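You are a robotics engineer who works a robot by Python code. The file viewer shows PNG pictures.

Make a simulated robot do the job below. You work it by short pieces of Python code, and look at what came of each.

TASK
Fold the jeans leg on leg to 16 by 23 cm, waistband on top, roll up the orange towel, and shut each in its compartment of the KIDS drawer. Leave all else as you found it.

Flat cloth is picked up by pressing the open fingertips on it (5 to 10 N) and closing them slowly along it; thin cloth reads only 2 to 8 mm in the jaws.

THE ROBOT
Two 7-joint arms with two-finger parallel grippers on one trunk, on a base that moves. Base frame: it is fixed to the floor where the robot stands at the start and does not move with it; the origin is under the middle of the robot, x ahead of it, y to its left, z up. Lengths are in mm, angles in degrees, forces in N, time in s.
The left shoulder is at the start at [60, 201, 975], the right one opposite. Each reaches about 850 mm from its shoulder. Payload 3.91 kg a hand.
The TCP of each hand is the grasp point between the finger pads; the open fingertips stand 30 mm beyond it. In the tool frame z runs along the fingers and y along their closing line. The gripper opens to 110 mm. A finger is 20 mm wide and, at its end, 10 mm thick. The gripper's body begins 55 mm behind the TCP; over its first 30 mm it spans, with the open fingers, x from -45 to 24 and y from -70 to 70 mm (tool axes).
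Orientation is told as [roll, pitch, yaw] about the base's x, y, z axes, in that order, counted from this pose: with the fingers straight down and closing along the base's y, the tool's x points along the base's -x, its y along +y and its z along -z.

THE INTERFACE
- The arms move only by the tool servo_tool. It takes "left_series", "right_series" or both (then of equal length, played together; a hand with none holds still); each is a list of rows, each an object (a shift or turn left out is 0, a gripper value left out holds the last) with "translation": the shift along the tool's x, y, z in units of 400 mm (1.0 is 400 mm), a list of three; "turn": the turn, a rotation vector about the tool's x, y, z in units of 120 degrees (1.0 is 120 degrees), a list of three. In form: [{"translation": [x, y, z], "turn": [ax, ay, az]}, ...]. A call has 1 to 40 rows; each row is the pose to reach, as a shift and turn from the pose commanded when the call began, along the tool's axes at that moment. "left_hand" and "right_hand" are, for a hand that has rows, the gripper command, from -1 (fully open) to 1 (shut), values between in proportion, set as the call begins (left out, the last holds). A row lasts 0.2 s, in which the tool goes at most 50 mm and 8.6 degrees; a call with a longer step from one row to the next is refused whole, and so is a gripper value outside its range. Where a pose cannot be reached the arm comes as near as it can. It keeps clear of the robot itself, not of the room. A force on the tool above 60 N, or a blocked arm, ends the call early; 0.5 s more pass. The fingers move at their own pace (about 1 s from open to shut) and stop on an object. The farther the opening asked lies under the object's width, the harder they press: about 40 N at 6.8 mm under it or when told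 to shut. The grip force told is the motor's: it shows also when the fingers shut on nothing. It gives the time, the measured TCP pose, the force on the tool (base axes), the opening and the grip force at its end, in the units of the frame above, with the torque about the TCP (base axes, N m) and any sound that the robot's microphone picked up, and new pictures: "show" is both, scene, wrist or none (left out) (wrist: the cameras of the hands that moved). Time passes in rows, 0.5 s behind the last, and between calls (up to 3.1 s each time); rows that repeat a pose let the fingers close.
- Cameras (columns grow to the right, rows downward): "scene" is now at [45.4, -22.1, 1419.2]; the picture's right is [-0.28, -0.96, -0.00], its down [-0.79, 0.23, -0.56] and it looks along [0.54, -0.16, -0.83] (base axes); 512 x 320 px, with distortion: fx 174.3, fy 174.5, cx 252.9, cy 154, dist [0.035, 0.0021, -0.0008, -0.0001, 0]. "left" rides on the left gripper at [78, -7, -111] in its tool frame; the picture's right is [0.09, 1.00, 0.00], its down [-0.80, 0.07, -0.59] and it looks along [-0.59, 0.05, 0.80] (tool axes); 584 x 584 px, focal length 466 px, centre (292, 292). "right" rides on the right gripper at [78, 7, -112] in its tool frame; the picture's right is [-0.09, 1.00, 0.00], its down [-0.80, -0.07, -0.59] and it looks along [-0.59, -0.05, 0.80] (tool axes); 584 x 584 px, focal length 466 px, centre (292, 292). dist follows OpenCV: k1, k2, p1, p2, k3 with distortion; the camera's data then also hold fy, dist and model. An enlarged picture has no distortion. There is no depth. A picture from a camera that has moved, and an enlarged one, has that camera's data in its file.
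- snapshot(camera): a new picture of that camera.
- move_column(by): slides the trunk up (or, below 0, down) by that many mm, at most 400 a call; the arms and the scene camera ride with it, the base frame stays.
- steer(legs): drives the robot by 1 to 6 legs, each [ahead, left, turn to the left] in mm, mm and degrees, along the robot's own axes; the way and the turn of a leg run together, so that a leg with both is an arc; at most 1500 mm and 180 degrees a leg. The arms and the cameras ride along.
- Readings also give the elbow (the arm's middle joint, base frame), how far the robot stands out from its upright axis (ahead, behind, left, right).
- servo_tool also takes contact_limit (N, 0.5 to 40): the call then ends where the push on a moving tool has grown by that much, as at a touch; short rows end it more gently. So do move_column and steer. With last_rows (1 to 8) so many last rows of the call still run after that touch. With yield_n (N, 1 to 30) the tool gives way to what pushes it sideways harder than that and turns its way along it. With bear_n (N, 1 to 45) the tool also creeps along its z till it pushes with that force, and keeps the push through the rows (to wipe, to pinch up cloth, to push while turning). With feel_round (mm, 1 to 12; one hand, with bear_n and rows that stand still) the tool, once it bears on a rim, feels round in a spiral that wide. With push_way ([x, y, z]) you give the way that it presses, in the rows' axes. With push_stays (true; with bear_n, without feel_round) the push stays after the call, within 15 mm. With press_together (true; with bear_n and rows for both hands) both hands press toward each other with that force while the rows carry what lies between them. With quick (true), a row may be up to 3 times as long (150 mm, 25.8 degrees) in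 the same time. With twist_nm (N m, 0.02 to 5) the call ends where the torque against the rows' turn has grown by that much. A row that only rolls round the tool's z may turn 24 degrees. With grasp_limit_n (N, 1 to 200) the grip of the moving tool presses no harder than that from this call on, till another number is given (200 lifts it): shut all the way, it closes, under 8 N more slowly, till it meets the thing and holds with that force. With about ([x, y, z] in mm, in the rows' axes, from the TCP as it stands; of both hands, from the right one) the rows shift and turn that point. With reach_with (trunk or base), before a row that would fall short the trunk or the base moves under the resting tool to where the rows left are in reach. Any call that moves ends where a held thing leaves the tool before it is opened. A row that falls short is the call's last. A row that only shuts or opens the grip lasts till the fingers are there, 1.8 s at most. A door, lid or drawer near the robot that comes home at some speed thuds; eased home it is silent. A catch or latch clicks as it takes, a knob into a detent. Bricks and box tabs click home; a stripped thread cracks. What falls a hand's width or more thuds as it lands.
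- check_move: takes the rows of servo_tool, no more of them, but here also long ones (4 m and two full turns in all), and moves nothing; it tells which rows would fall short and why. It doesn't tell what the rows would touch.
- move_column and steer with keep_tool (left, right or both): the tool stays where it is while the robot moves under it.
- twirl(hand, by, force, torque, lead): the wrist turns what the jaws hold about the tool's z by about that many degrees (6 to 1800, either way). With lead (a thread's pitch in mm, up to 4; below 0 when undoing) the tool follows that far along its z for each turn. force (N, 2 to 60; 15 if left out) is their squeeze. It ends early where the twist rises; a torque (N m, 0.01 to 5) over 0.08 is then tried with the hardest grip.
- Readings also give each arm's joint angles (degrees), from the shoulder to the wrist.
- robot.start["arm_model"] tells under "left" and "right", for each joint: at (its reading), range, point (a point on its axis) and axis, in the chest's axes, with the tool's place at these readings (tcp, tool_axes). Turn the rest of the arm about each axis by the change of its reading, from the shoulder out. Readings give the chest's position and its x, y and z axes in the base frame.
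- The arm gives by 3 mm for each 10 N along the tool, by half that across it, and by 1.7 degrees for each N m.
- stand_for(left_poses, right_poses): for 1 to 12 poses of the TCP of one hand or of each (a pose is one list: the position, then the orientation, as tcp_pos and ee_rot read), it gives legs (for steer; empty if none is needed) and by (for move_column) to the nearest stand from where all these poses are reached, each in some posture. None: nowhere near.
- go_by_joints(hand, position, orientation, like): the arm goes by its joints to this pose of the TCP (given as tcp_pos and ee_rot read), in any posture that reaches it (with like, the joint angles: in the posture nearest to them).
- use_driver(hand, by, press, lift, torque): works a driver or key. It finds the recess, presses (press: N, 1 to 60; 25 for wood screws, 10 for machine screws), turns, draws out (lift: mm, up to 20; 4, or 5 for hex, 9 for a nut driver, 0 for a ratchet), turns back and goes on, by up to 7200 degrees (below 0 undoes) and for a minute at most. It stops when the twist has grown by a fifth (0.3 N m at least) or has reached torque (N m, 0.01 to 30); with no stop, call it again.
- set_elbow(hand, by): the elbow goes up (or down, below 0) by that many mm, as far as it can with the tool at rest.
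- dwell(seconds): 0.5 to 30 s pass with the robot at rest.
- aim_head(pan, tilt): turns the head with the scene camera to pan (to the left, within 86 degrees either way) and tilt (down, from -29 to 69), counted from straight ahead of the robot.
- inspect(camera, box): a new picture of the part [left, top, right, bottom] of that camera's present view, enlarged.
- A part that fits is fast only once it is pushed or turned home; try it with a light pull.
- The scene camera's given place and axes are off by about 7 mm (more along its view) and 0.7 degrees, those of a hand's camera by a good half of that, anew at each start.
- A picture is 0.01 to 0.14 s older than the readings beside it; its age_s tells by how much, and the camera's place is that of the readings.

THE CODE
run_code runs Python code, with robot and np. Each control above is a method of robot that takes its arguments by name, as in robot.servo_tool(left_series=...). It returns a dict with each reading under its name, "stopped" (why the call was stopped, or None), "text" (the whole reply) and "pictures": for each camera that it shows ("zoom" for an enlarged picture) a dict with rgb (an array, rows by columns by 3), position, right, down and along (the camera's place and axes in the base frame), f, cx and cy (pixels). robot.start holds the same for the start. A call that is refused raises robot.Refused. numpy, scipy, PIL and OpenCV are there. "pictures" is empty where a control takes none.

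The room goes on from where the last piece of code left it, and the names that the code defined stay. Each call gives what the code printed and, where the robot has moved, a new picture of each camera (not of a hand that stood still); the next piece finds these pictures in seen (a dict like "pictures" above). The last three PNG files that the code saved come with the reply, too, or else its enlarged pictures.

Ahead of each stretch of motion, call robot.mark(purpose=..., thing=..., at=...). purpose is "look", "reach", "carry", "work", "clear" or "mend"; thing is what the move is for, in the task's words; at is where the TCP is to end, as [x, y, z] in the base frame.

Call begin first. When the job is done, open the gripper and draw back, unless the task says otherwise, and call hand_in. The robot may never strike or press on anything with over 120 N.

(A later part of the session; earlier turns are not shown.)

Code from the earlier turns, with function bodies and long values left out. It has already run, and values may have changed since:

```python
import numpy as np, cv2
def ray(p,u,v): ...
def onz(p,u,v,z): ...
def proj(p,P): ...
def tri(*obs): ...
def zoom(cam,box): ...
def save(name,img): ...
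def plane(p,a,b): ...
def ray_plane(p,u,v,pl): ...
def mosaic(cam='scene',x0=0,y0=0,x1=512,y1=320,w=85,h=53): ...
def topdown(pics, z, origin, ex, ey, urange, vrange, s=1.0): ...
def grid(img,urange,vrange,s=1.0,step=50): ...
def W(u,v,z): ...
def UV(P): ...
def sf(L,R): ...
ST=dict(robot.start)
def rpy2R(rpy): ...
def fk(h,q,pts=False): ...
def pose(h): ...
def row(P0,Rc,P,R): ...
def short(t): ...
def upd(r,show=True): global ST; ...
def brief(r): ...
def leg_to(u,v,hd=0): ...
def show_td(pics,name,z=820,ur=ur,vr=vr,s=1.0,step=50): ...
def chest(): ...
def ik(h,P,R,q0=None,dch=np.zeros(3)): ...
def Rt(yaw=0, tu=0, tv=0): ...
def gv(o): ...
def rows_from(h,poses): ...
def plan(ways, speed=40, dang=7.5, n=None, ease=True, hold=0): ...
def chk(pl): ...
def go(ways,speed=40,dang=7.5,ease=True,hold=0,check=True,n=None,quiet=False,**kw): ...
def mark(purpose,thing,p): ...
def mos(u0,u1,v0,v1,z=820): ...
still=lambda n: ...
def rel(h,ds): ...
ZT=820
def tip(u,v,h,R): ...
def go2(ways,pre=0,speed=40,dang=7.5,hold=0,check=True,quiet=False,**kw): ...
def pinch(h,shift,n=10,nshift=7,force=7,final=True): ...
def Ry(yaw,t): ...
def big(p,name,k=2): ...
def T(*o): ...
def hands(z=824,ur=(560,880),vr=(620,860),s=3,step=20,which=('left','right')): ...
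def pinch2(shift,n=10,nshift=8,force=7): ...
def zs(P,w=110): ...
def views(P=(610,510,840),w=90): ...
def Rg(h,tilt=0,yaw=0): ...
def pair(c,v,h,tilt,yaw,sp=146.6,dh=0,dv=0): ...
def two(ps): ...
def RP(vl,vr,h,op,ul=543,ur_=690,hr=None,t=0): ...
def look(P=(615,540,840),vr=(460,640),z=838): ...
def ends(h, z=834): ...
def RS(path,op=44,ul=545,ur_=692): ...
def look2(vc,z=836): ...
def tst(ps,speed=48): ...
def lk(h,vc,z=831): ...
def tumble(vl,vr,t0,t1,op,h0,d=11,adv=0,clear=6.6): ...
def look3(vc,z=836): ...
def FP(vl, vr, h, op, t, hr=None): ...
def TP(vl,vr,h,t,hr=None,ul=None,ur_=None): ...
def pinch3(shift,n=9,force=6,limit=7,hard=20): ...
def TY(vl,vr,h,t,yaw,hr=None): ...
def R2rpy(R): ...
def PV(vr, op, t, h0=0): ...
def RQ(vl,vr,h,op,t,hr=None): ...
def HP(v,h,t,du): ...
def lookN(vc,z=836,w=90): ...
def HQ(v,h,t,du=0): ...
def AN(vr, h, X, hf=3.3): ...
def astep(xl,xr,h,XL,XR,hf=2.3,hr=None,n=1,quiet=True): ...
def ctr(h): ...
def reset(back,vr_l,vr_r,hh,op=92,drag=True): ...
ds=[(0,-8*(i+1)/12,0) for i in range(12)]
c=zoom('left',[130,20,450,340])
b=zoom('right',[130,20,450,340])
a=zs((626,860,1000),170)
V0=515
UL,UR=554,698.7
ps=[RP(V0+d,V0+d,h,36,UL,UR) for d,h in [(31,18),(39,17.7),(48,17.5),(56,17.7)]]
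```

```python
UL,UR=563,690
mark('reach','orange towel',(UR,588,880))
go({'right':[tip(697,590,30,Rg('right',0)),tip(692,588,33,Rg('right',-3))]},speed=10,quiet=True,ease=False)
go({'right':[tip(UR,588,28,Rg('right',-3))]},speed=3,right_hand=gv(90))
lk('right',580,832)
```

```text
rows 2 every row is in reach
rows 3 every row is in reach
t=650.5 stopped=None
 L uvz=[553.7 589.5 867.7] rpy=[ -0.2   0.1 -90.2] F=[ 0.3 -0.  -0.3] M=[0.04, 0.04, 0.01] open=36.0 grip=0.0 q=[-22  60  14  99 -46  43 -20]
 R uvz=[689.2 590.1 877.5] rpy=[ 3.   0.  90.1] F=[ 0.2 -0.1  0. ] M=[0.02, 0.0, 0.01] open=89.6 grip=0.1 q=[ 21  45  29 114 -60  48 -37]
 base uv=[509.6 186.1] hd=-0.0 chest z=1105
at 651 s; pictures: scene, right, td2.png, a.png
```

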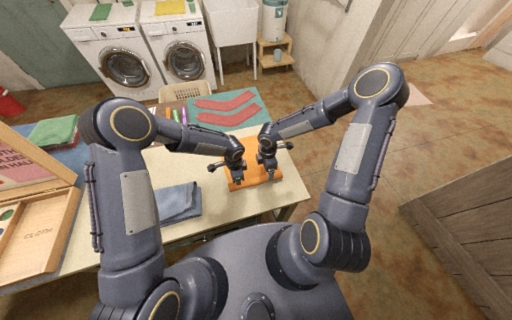

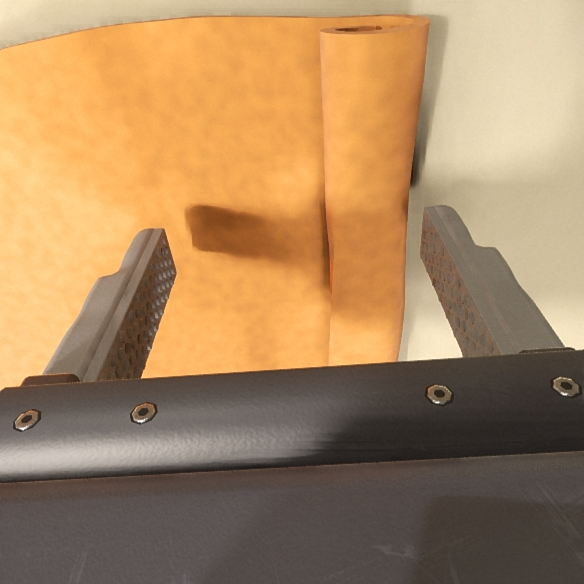

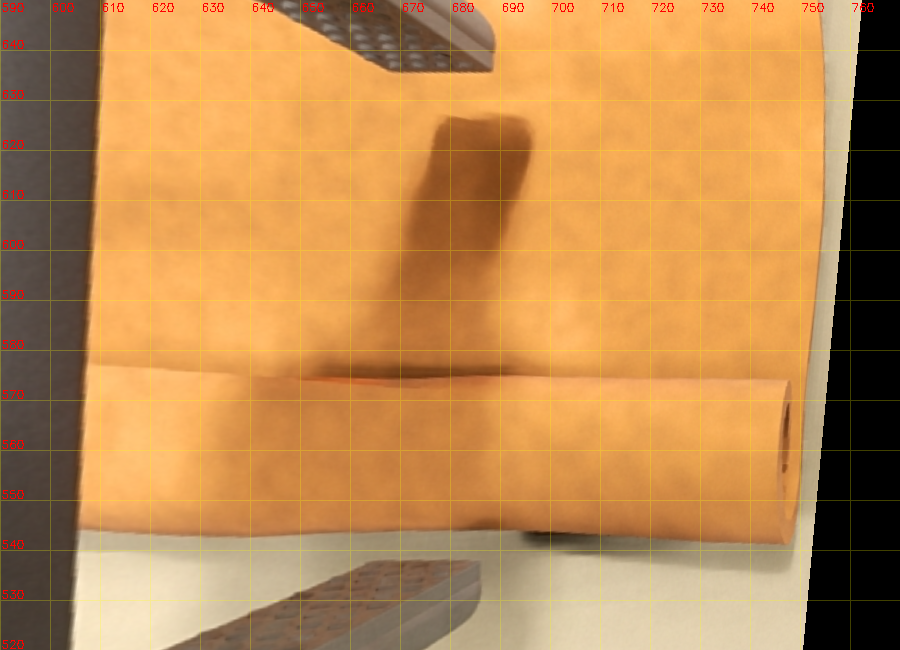

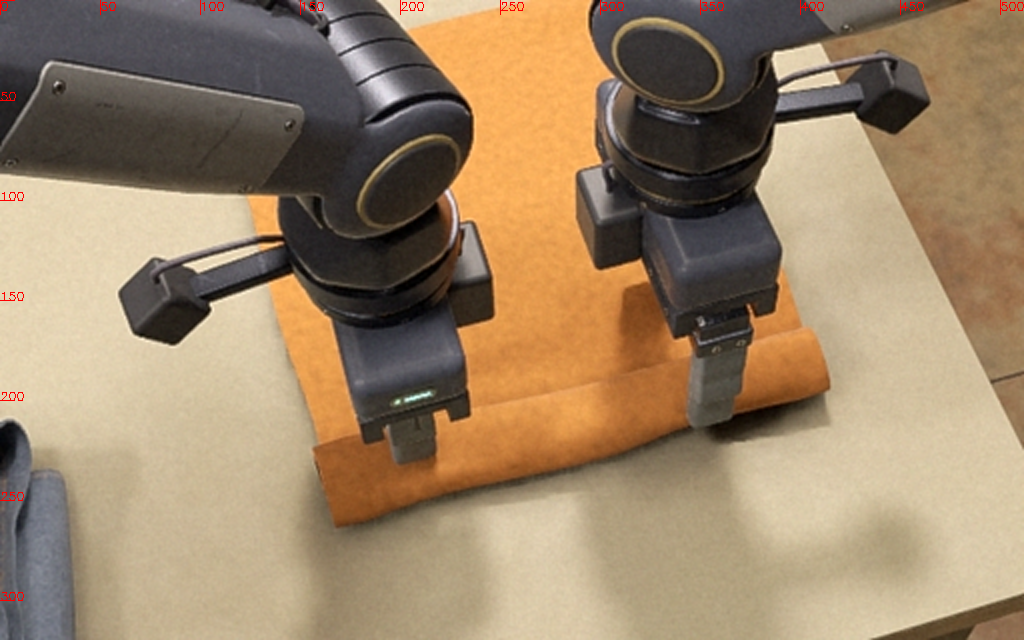

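```python
v,h,t,op=AN(542,8,632,2.6)
mark('reach','orange towel',(UR,v,ZT+h+30))
go({'right':[tip(UR,v,h+9,Rg('right',t)),tip(UR,v,h,Rg('right',t))]},speed=9,quiet=True)
mark('reach','orange towel',(UL,v,ZT+h+30))
go({'left':[tip(555,590,30,Rg('left',0)),tip(561,586,33,Rg('left',-3))]},speed=10,quiet=True,ease=False)
go({'left':[tip(UL,585,28,Rg('left',-3))]},speed=3,left_hand=gv(90))
lk('left',580,832)
```

```text
rows 4 every row is in reach
rows 2 every row is in reach
rows 3 every row is in reach
t=653.7 stopped=None
 L uvz=[563.3 586.6 877.5] rpy=[ -3.1  -0.3 -89.8] F=[ 0.3 -0.1  0. ] M=[0.03, 0.02, 0.0] open=89.9 grip=0.1 q=[-22  60  16  97 -42  47 -23]
 R uvz=[690.4 588.6 856.3] rpy=[ 2.9  0.  90.1] F=[-0.1 -0.4  2. ] M=[0.06, -0.08, 0.03] open=89.6 grip=0.1 q=[ 21  48  28 114 -64  46 -35]
 base uv=[509.6 186.1] hd=-0.0 chest z=1104
at 654 s; pictures: scene, right, left, td2.png, a.png
```

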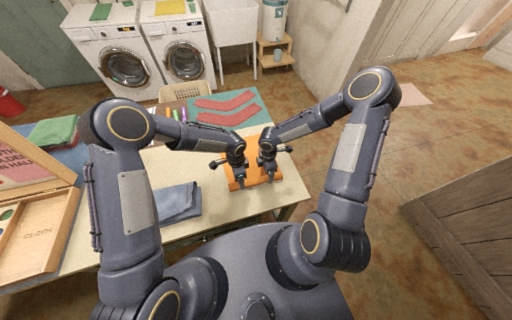

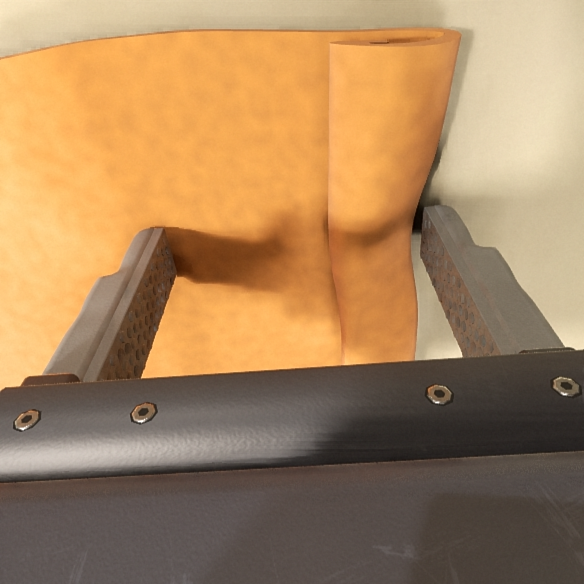

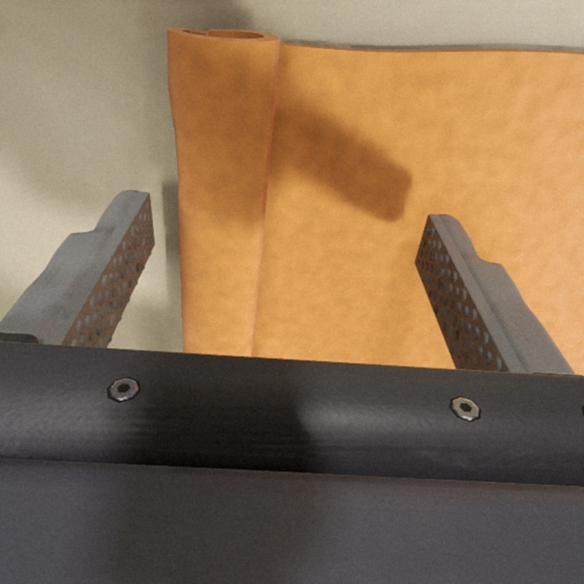

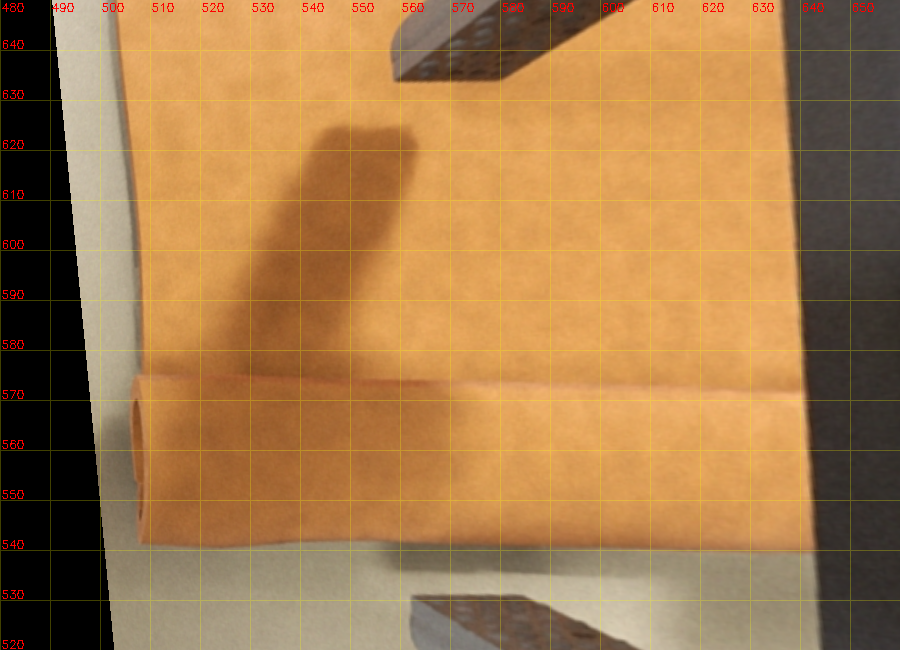

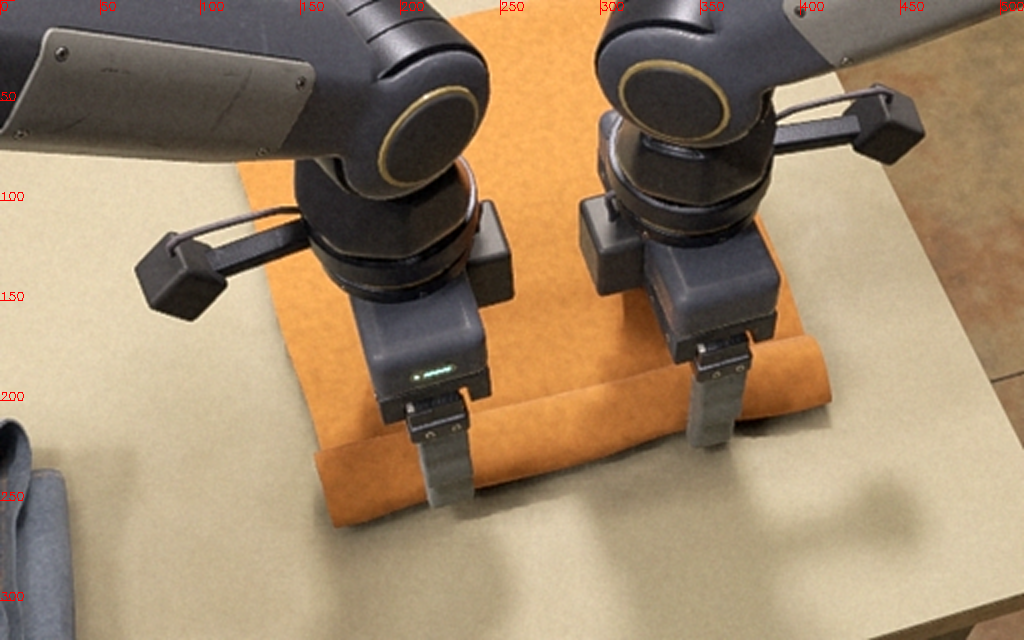

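```python
def astep(xl,xr,h,XL,XR,hf=3.3,hr=None,hands_=('left','right')):
    w={};kw={};out=''
    for hd,x,hh,X,U in (('left',xl,h,XL,UL),('right',xr,h if hr is None else hr,XR,UR)):
        if hd not in hands_: continue
        F=ST[hd+'_force'][2] if hd+'_force' in ST else 4
        a=AN(x,hh,X,hf+np.clip((F-4.5)*0.25,-0.8,1.5))
        w[hd]=[tip(U,a[0],a[1],Rg(hd,a[2]))];kw[hd+'_hand']=gv(a[3])
    r=go(w,n=1,ease=False,check=False,quiet=True,**kw)
    print([(round(ST[k+'_opening']),round(float(ST[k+'_force'][2]),1),round(ctr(k)[2])) for k in ('left','right')],r['stopped'])
print([k for k in ST if 'force' in k])
XL,XR=630,632
v,h,t,op=AN(540,8,XL,2.3)
mark('reach','orange towel',(UL,v,ZT+h+30))
go({'left':[tip(UL,v,h+9,Rg('left',t)),tip(UL,v,h,Rg('left',t))]},speed=9,quiet=False)
```

```text
['left_wrist_force', 'left_gripper_force', 'right_wrist_force', 'right_gripper_force', 'left_mean force', 'right_mean force']
rows 4 every row is in reach
t=654.8 stopped=None
 L uvz=[563.4 586.8 856.1] rpy=[ -2.9   0.2 -90.3] F=[-0.5 -0.7  3. ] M=[0.11, -0.13, 0.04] open=89.6 grip=0.0 q=[-22  63  15  96 -43  45 -22]
 R uvz=[690.4 588.5 856.4] rpy=[ 2.9  0.  90.1] F=[-0.1 -0.2  1.9] M=[0.05, -0.07, 0.03] open=89.6 grip=0.0 q=[ 21  48  28 114 -64  46 -35]
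 base uv=[509.6 186.1] hd=-0.0 chest z=1104
at 655 s; pictures: scene, left
```

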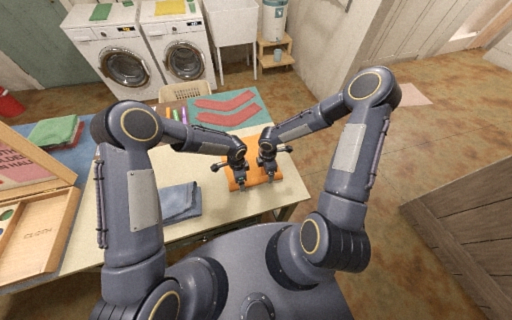

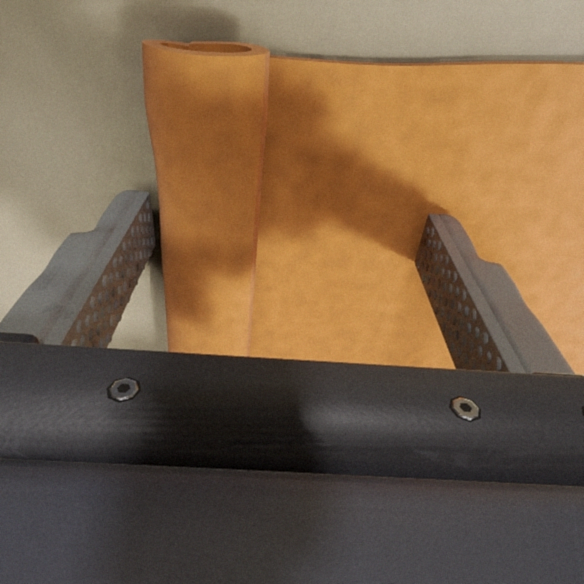

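```python
def astep(xl,xr,h,XL,XR,hf=3.2,hr=None,hands_=('left','right')):
    w={};kw={}
    for hd,x,hh,X,U in (('left',xl,h,XL,UL),('right',xr,h if hr is None else hr,XR,UR)):
        if hd not in hands_: continue
        F=ST[hd+'_wrist_force'][2]
        a=AN(x,hh,X,hf+np.clip((F-5)*0.25,-0.8,1.5))
        w[hd]=[tip(U,a[0],a[1],Rg(hd,a[2]))];kw[hd+'_hand']=gv(a[3])
    r=go(w,n=1,ease=False,check=False,quiet=True,**kw)
    print([(round(ST[k+'_opening']),round(float(ST[k+'_wrist_force'][2]),1),round(ctr(k)[2])) for k in ('left','right')],r['stopped'])
mark('work','orange towel',(UL,630,860))
for x,h in [(5,11.5),(12,15.5),(22,18),(33,20.5),(44,23),(55,24),(64,23)]:
    astep(540+x,541+x,h,XL,XR)
look3(595,836);print()
```

```text
[(86, 3.4, -6), (86, 5.0, -5)] None
[(76, 4.6, -8), (77, 5.4, -8)] None
[(68, 4.7, -11), (70, 4.0, -11)] None
[(58, 6.6, -15), (60, 5.3, -15)] None
[(48, 6.5, -20), (50, 7.7, -20)] None
[(38, 7.6, -26), (39, 8.3, -25)] None
[(30, 7.9, -31), (31, 8.7, -30)] None
at 661 s; pictures: scene, right, left, a.png, b.png, td2.png
```

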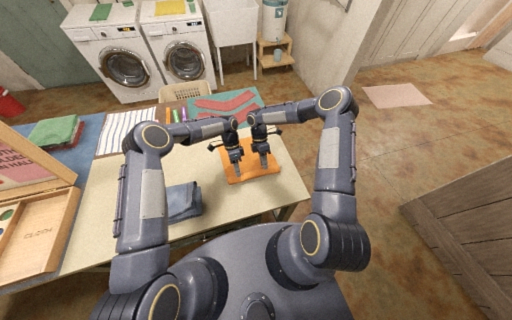

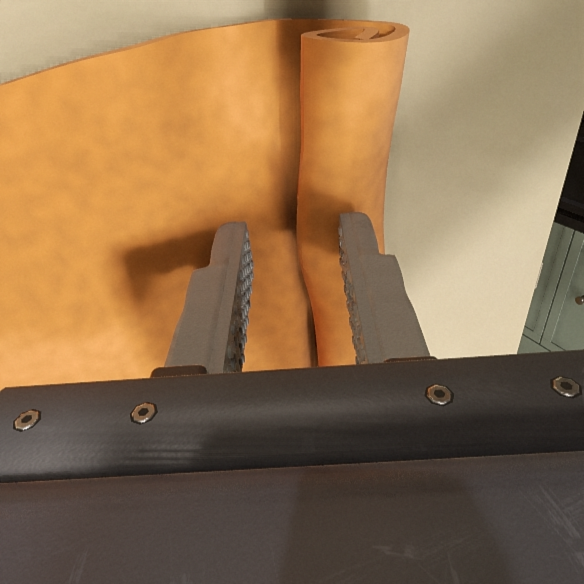

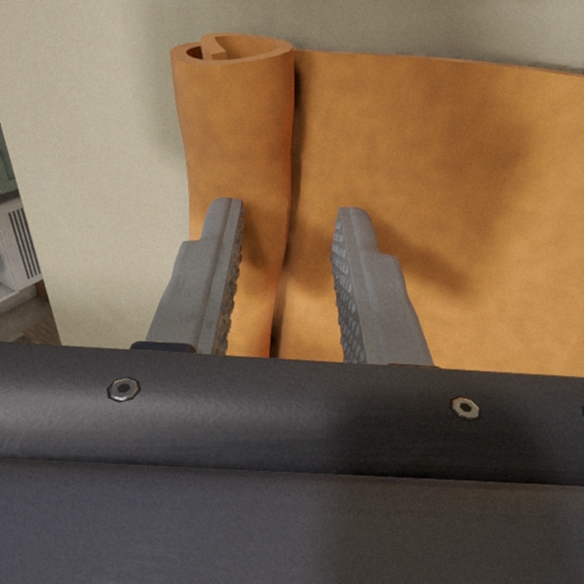

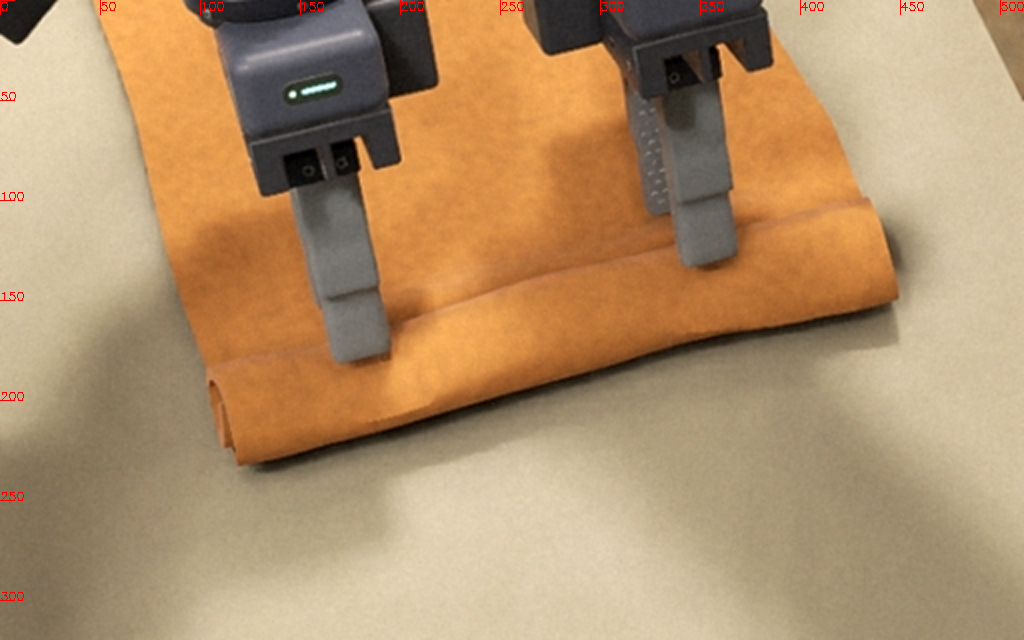

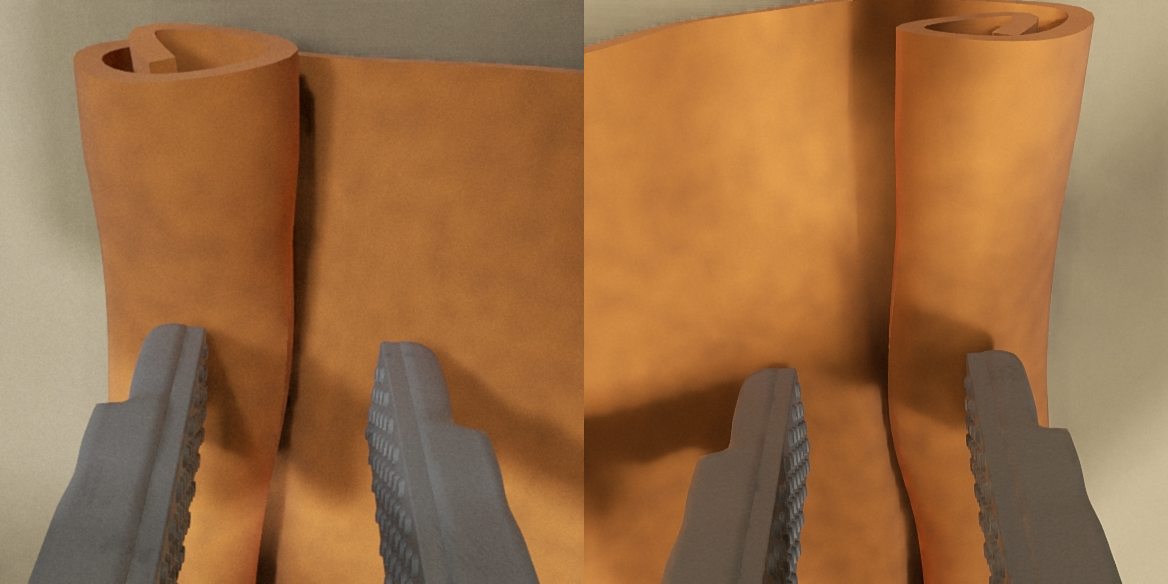

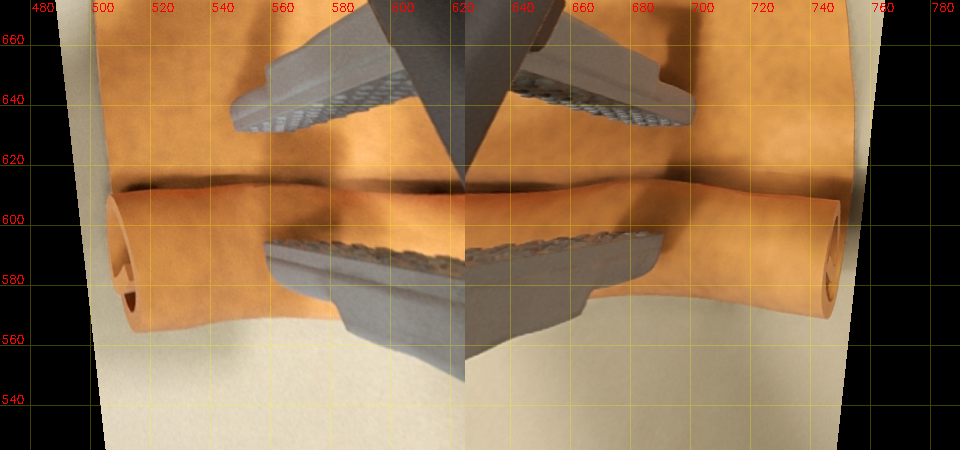

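```python
def hop(hd,vr,hh,op=92,U=None):
    U=U or (UL if hd=='left' else UR)
    v,h,t=ctr(hd)
    mark('reach','orange towel',(U,vr+op/2,ZT+hh+30))
    go({hd:[tip(U,v+2,hh-6,Rg(hd,t+6))]},speed=14,quiet=True,ease=False,check=False)
    go({hd:[tip(U,vr+op/2,hh,Rg(hd,-3.5))]},speed=14,dang=8,ease=False,quiet=True,**{hd+'_hand':gv(op)})
hop('right',565,33)
lk('right',590,834)
```

```text
rows 3 every row is in reach
at 663 s; pictures: scene, right, td2.png, a.png
```

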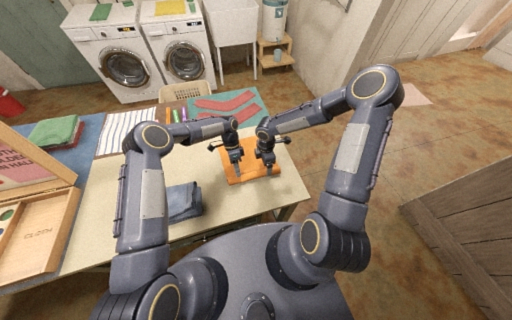

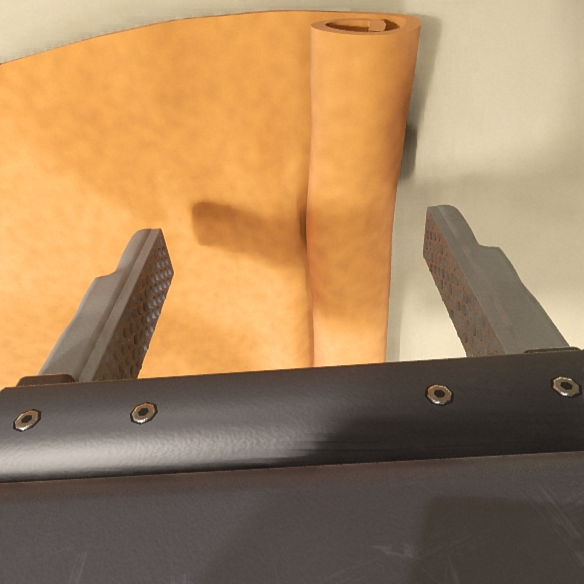

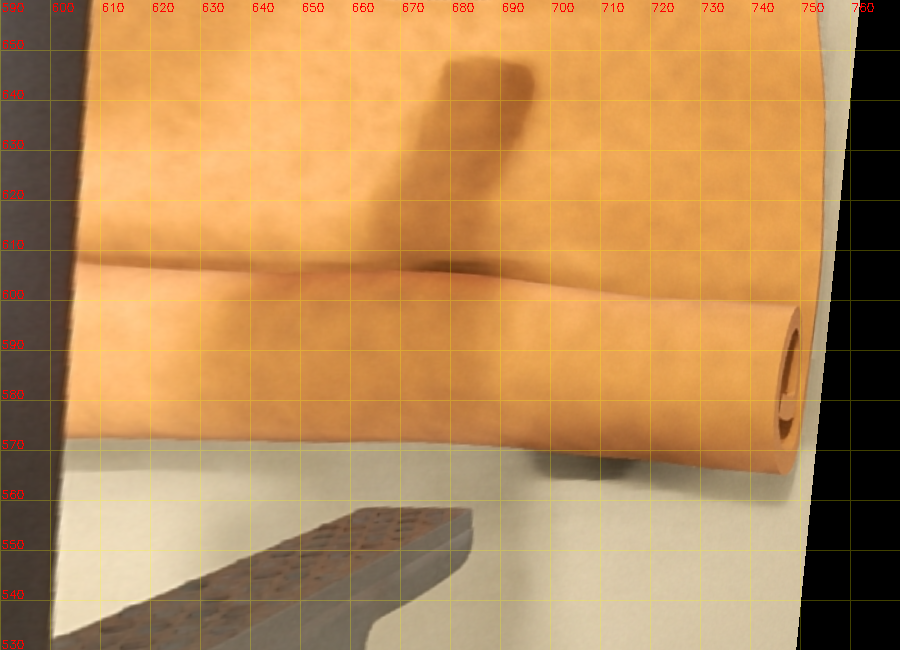

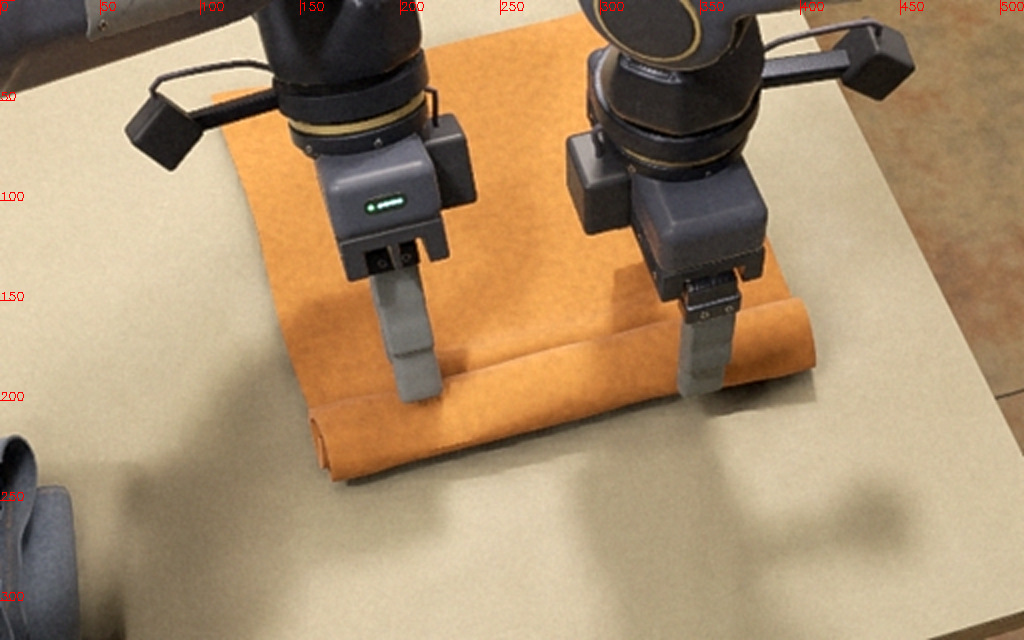

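```python
def land(hd,vr,X,hr=8):
    U=UL if hd=='left' else UR
    v,h,t,op=AN(vr,hr,X,2.3)
    mark('reach','orange towel',(U,v,ZT+h+30))
    go({hd:[tip(U,v,h+10,Rg(hd,t)),tip(U,v,h,Rg(hd,t))]},speed=11,quiet=True,check=False,**{hd+'_hand':gv(op)})
XR=660
land('right',568.5,XR)
mark('work','orange towel',(UR,622,860))
for x,h in [(6,12),(14,17)]:
    astep(0,568.5+x,h,0,XR,hands_=('right',))
hop('left',562,33)
lk('left',590,834)
```

```text
[(30, 8.3, -31), (84, 3.0, -5)] None
[(30, 7.7, -31), (76, 6.2, -10)] None
rows 3 every row is in reach
at 668 s; pictures: scene, right, left, td2.png, a.png
```

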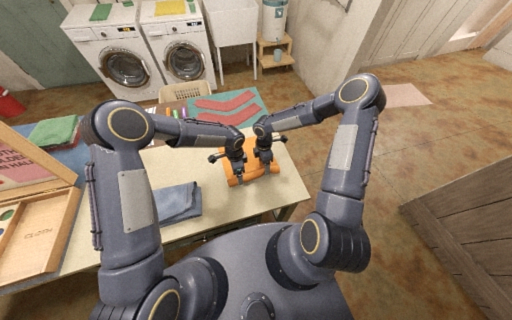

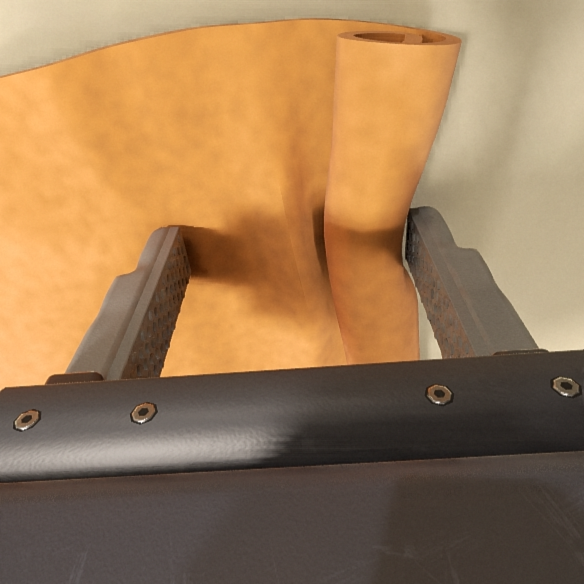

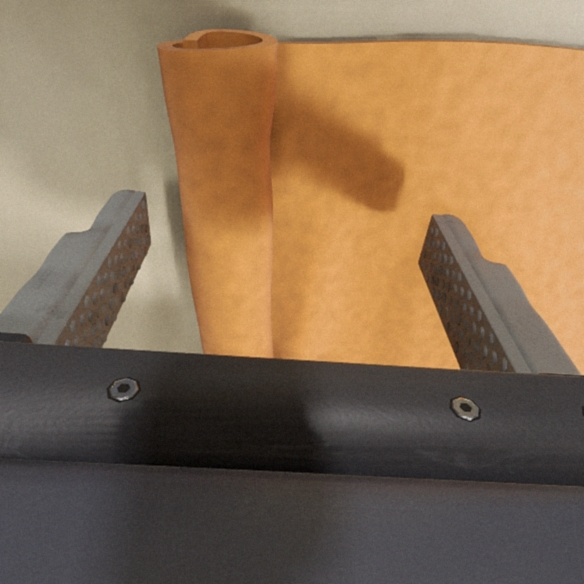

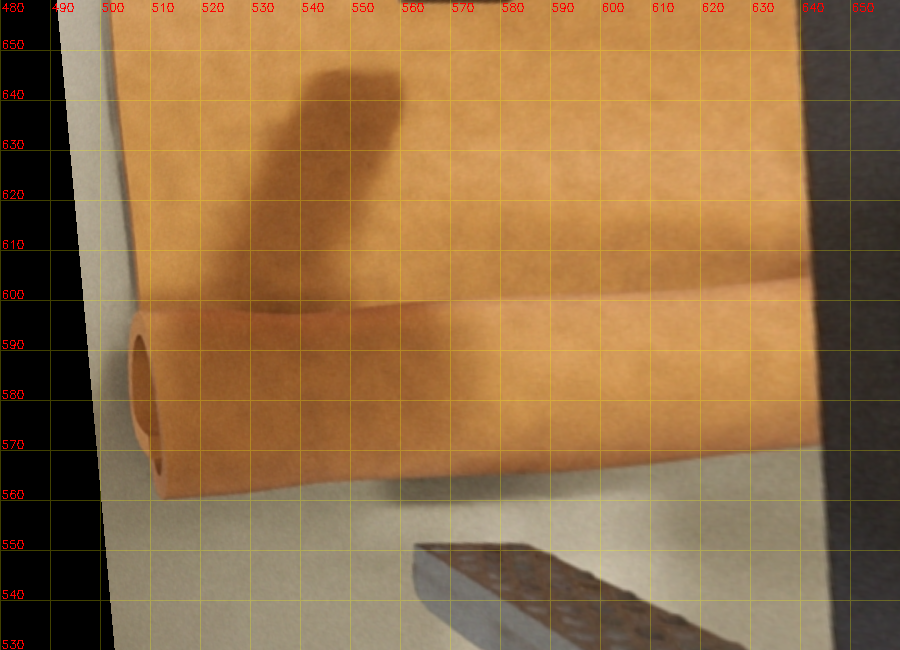

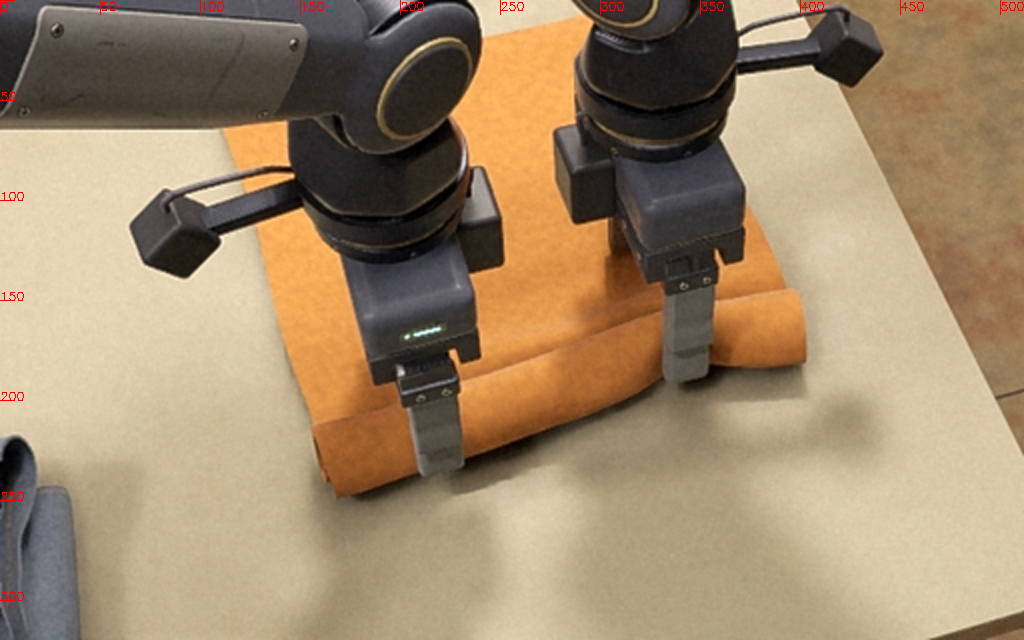

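```python
XL=654
land('left',562.5,XL)
mark('work','orange towel',(UL,630,860))
for x,h in [(6,12),(14,17)]:
    astep(562.5+x,0,h,XL,0,hands_=('left',))
for xl,xr,h in [(587,591,21),(599,602,24)]:
    astep(xl,xr,h,XL,XR)
look3(610,836);print()
```

```text
[(76, 2.0, -6), (78, 5.4, -10)] None
[(79, 5.3, -10), (79, 5.2, -10)] None
[(68, 4.9, -13), (68, 5.2, -13)] None
[(58, 7.8, -19), (61, 6.5, -18)] None
at 674 s; pictures: scene, right, left, a.png, b.png, td2.png
```

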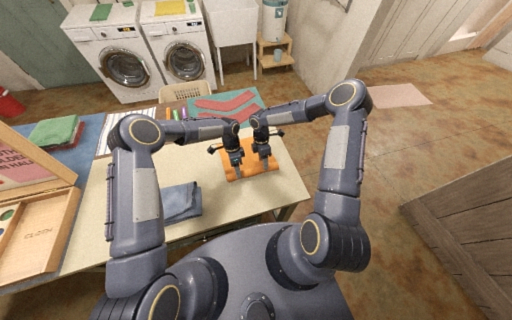

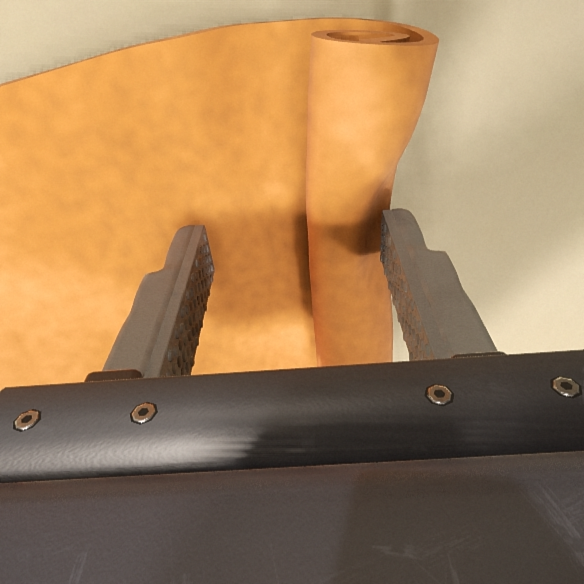

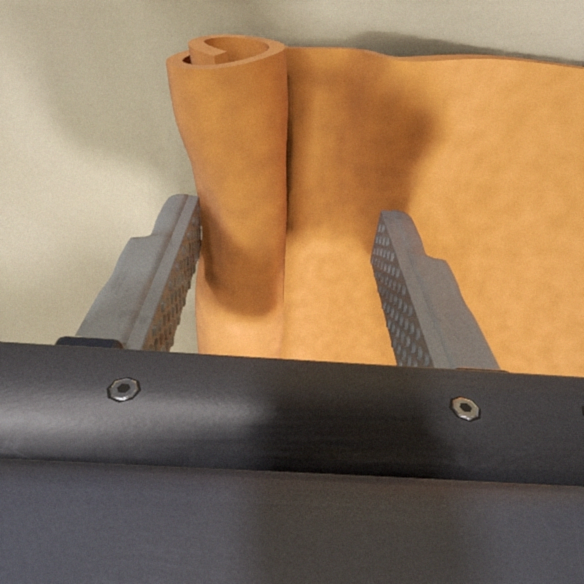

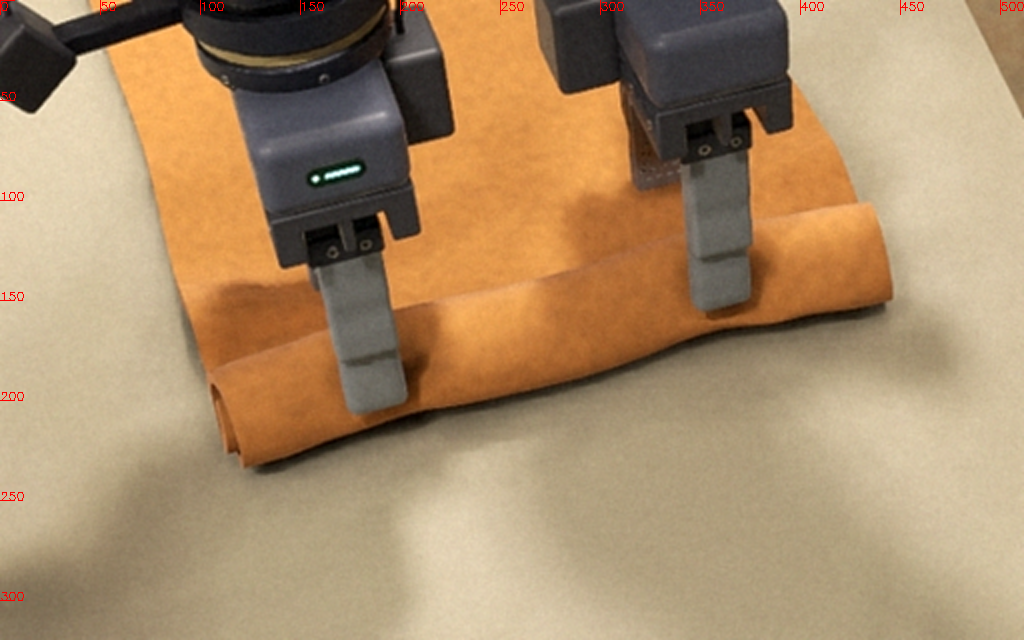

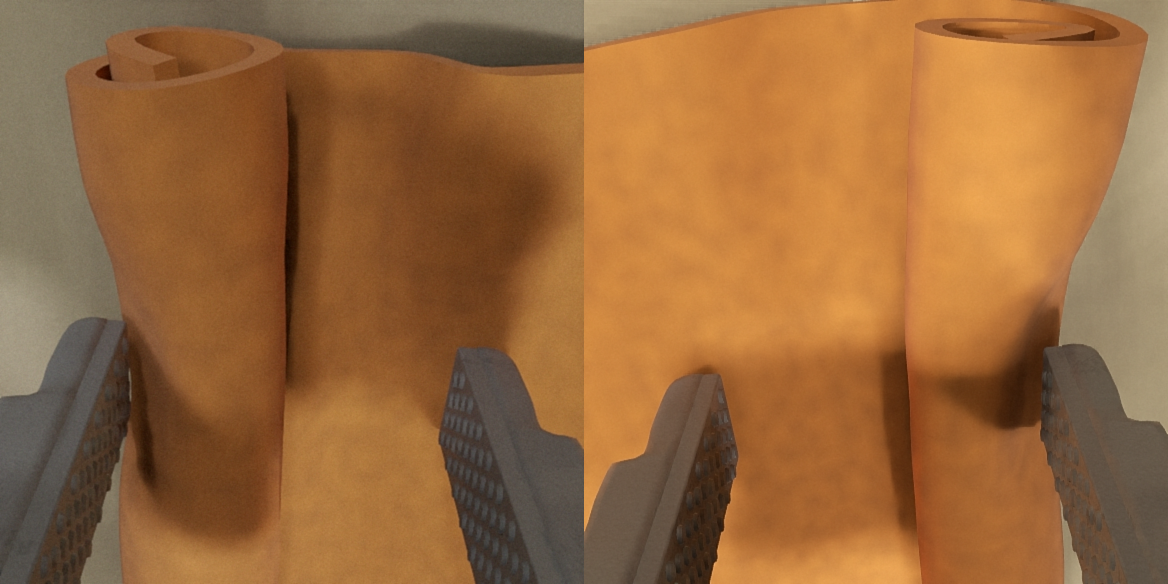

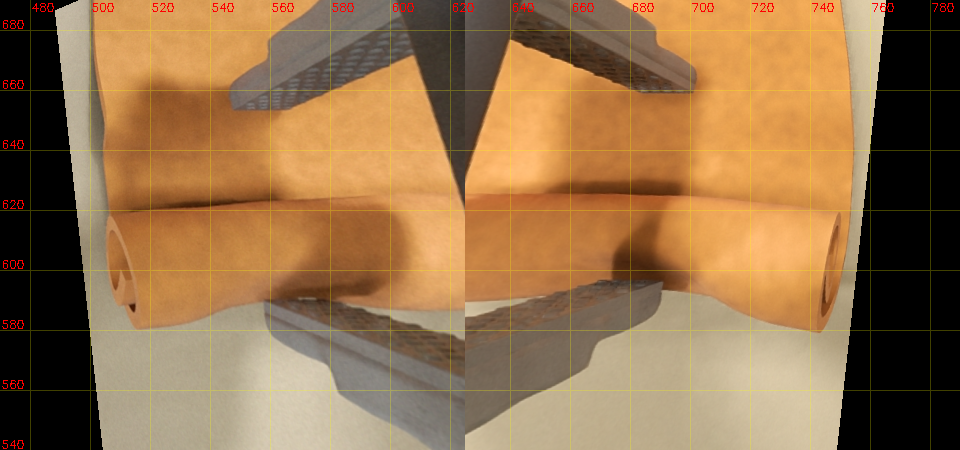

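```python
mark('work','orange towel',(UL,660,860))
for xl,xr,h in [(610,613,26.5),(620,624,27.5),(629,634,27)]:
    astep(xl,xr,h,XL,XR)
look3(625,837);print()
```

```text
[(48, 7.7, -24), (50, 7.0, -23)] None
[(40, 8.0, -31), (40, 7.9, -30)] None
[(29, 7.4, -37), (30, 9.4, -36)] None
at 676 s; pictures: scene, right, left, a.png, b.png, td2.png
```

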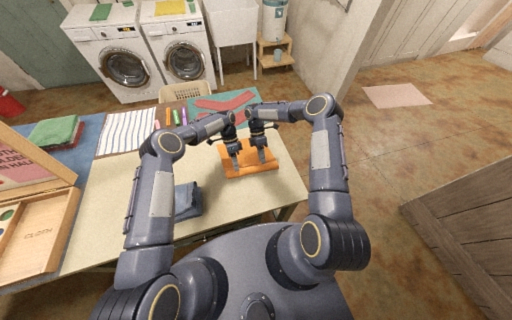

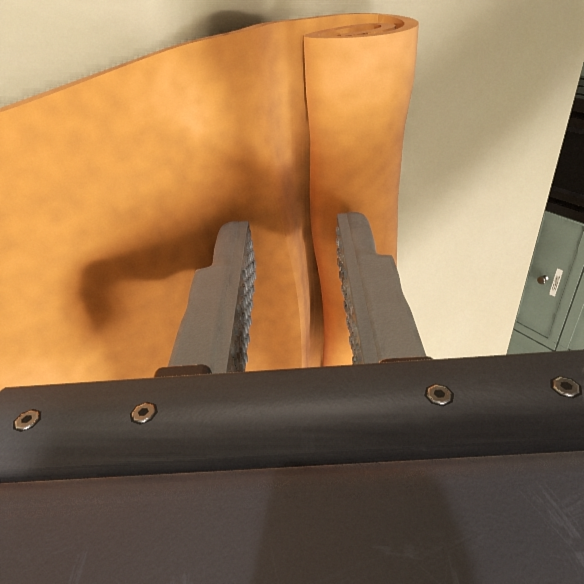

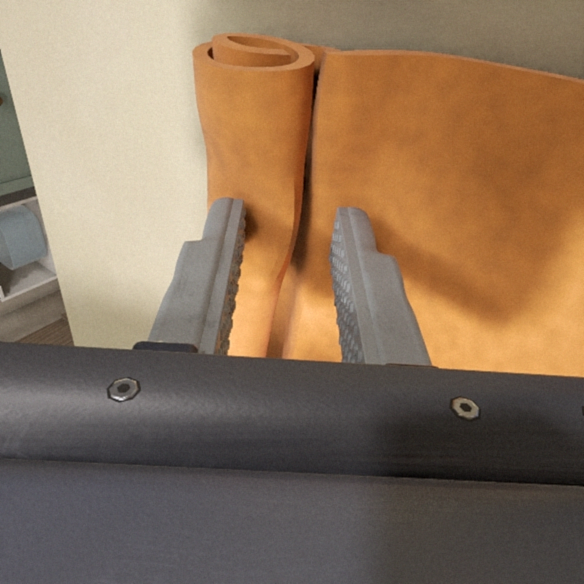

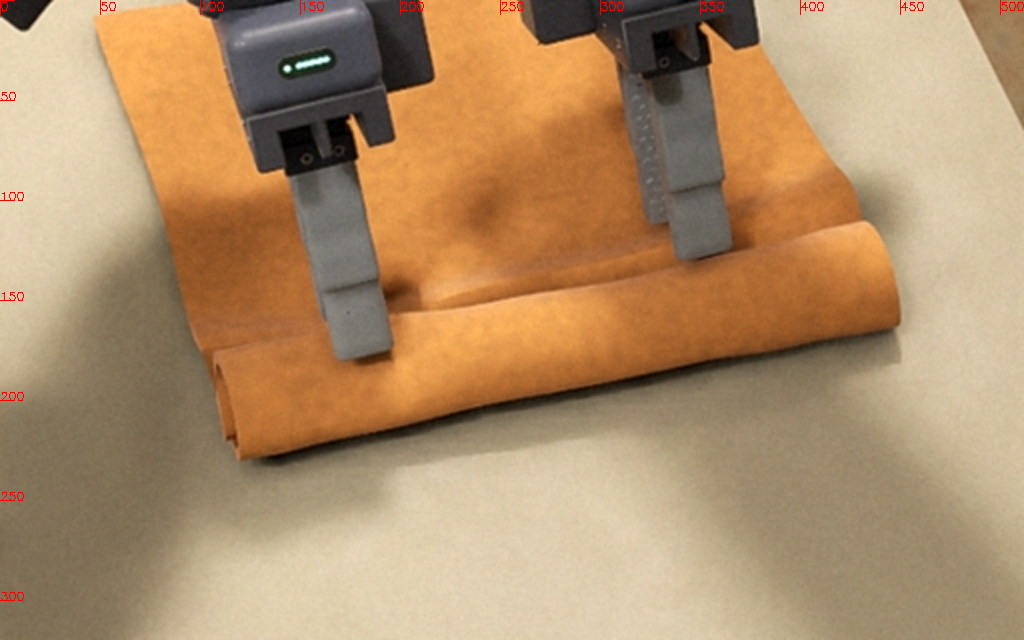

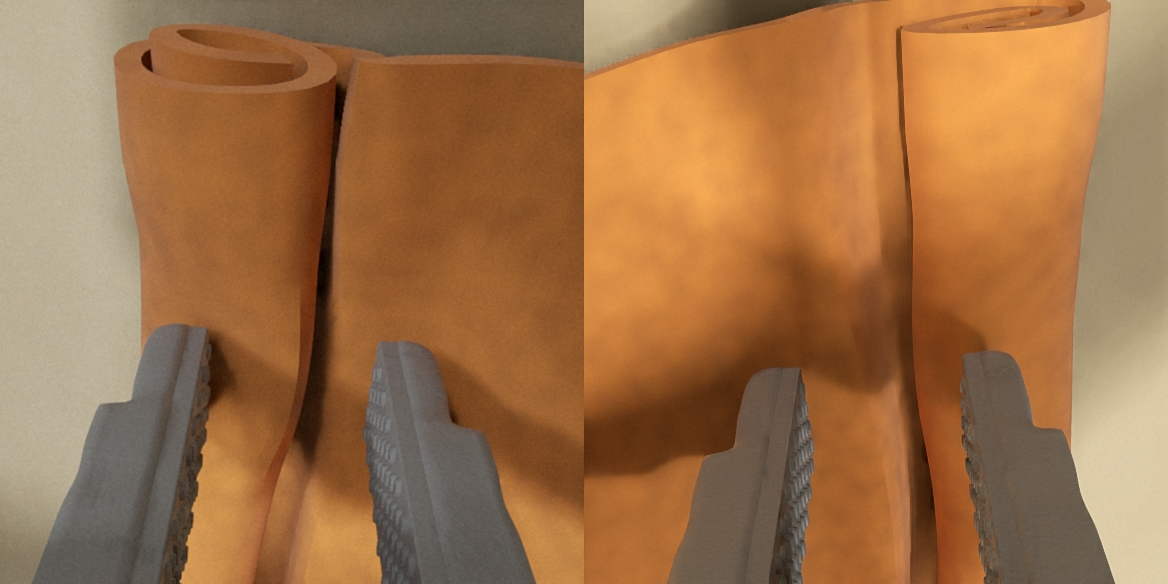

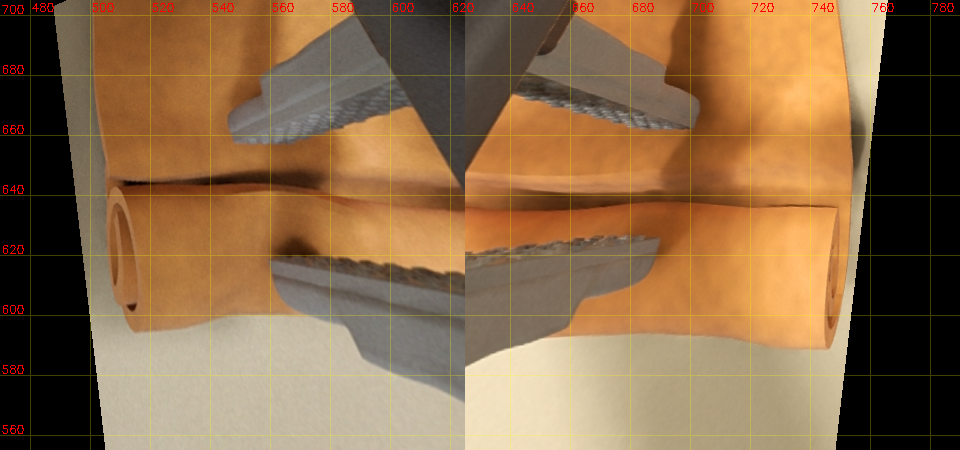

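```python
def drag(back):
    mark('work','orange towel',(UL,UV(ST['left_tcp_pos'])[1]-back,860))
    n=max(4,int(back/13)+1);w=np.ones(n);w[0]=w[-1]=0.5;f=np.cumsum(w)/w.sum()
    ds=[(0,-back*x,0) for x in f]
    upd(robot.servo_tool(left_series=rel('left',ds),right_series=rel('right',ds)),show=False)
drag(75)
look3(550,837);print()
```

```text
at 679 s; pictures: scene, right, left, a.png, b.png, td2.png
```

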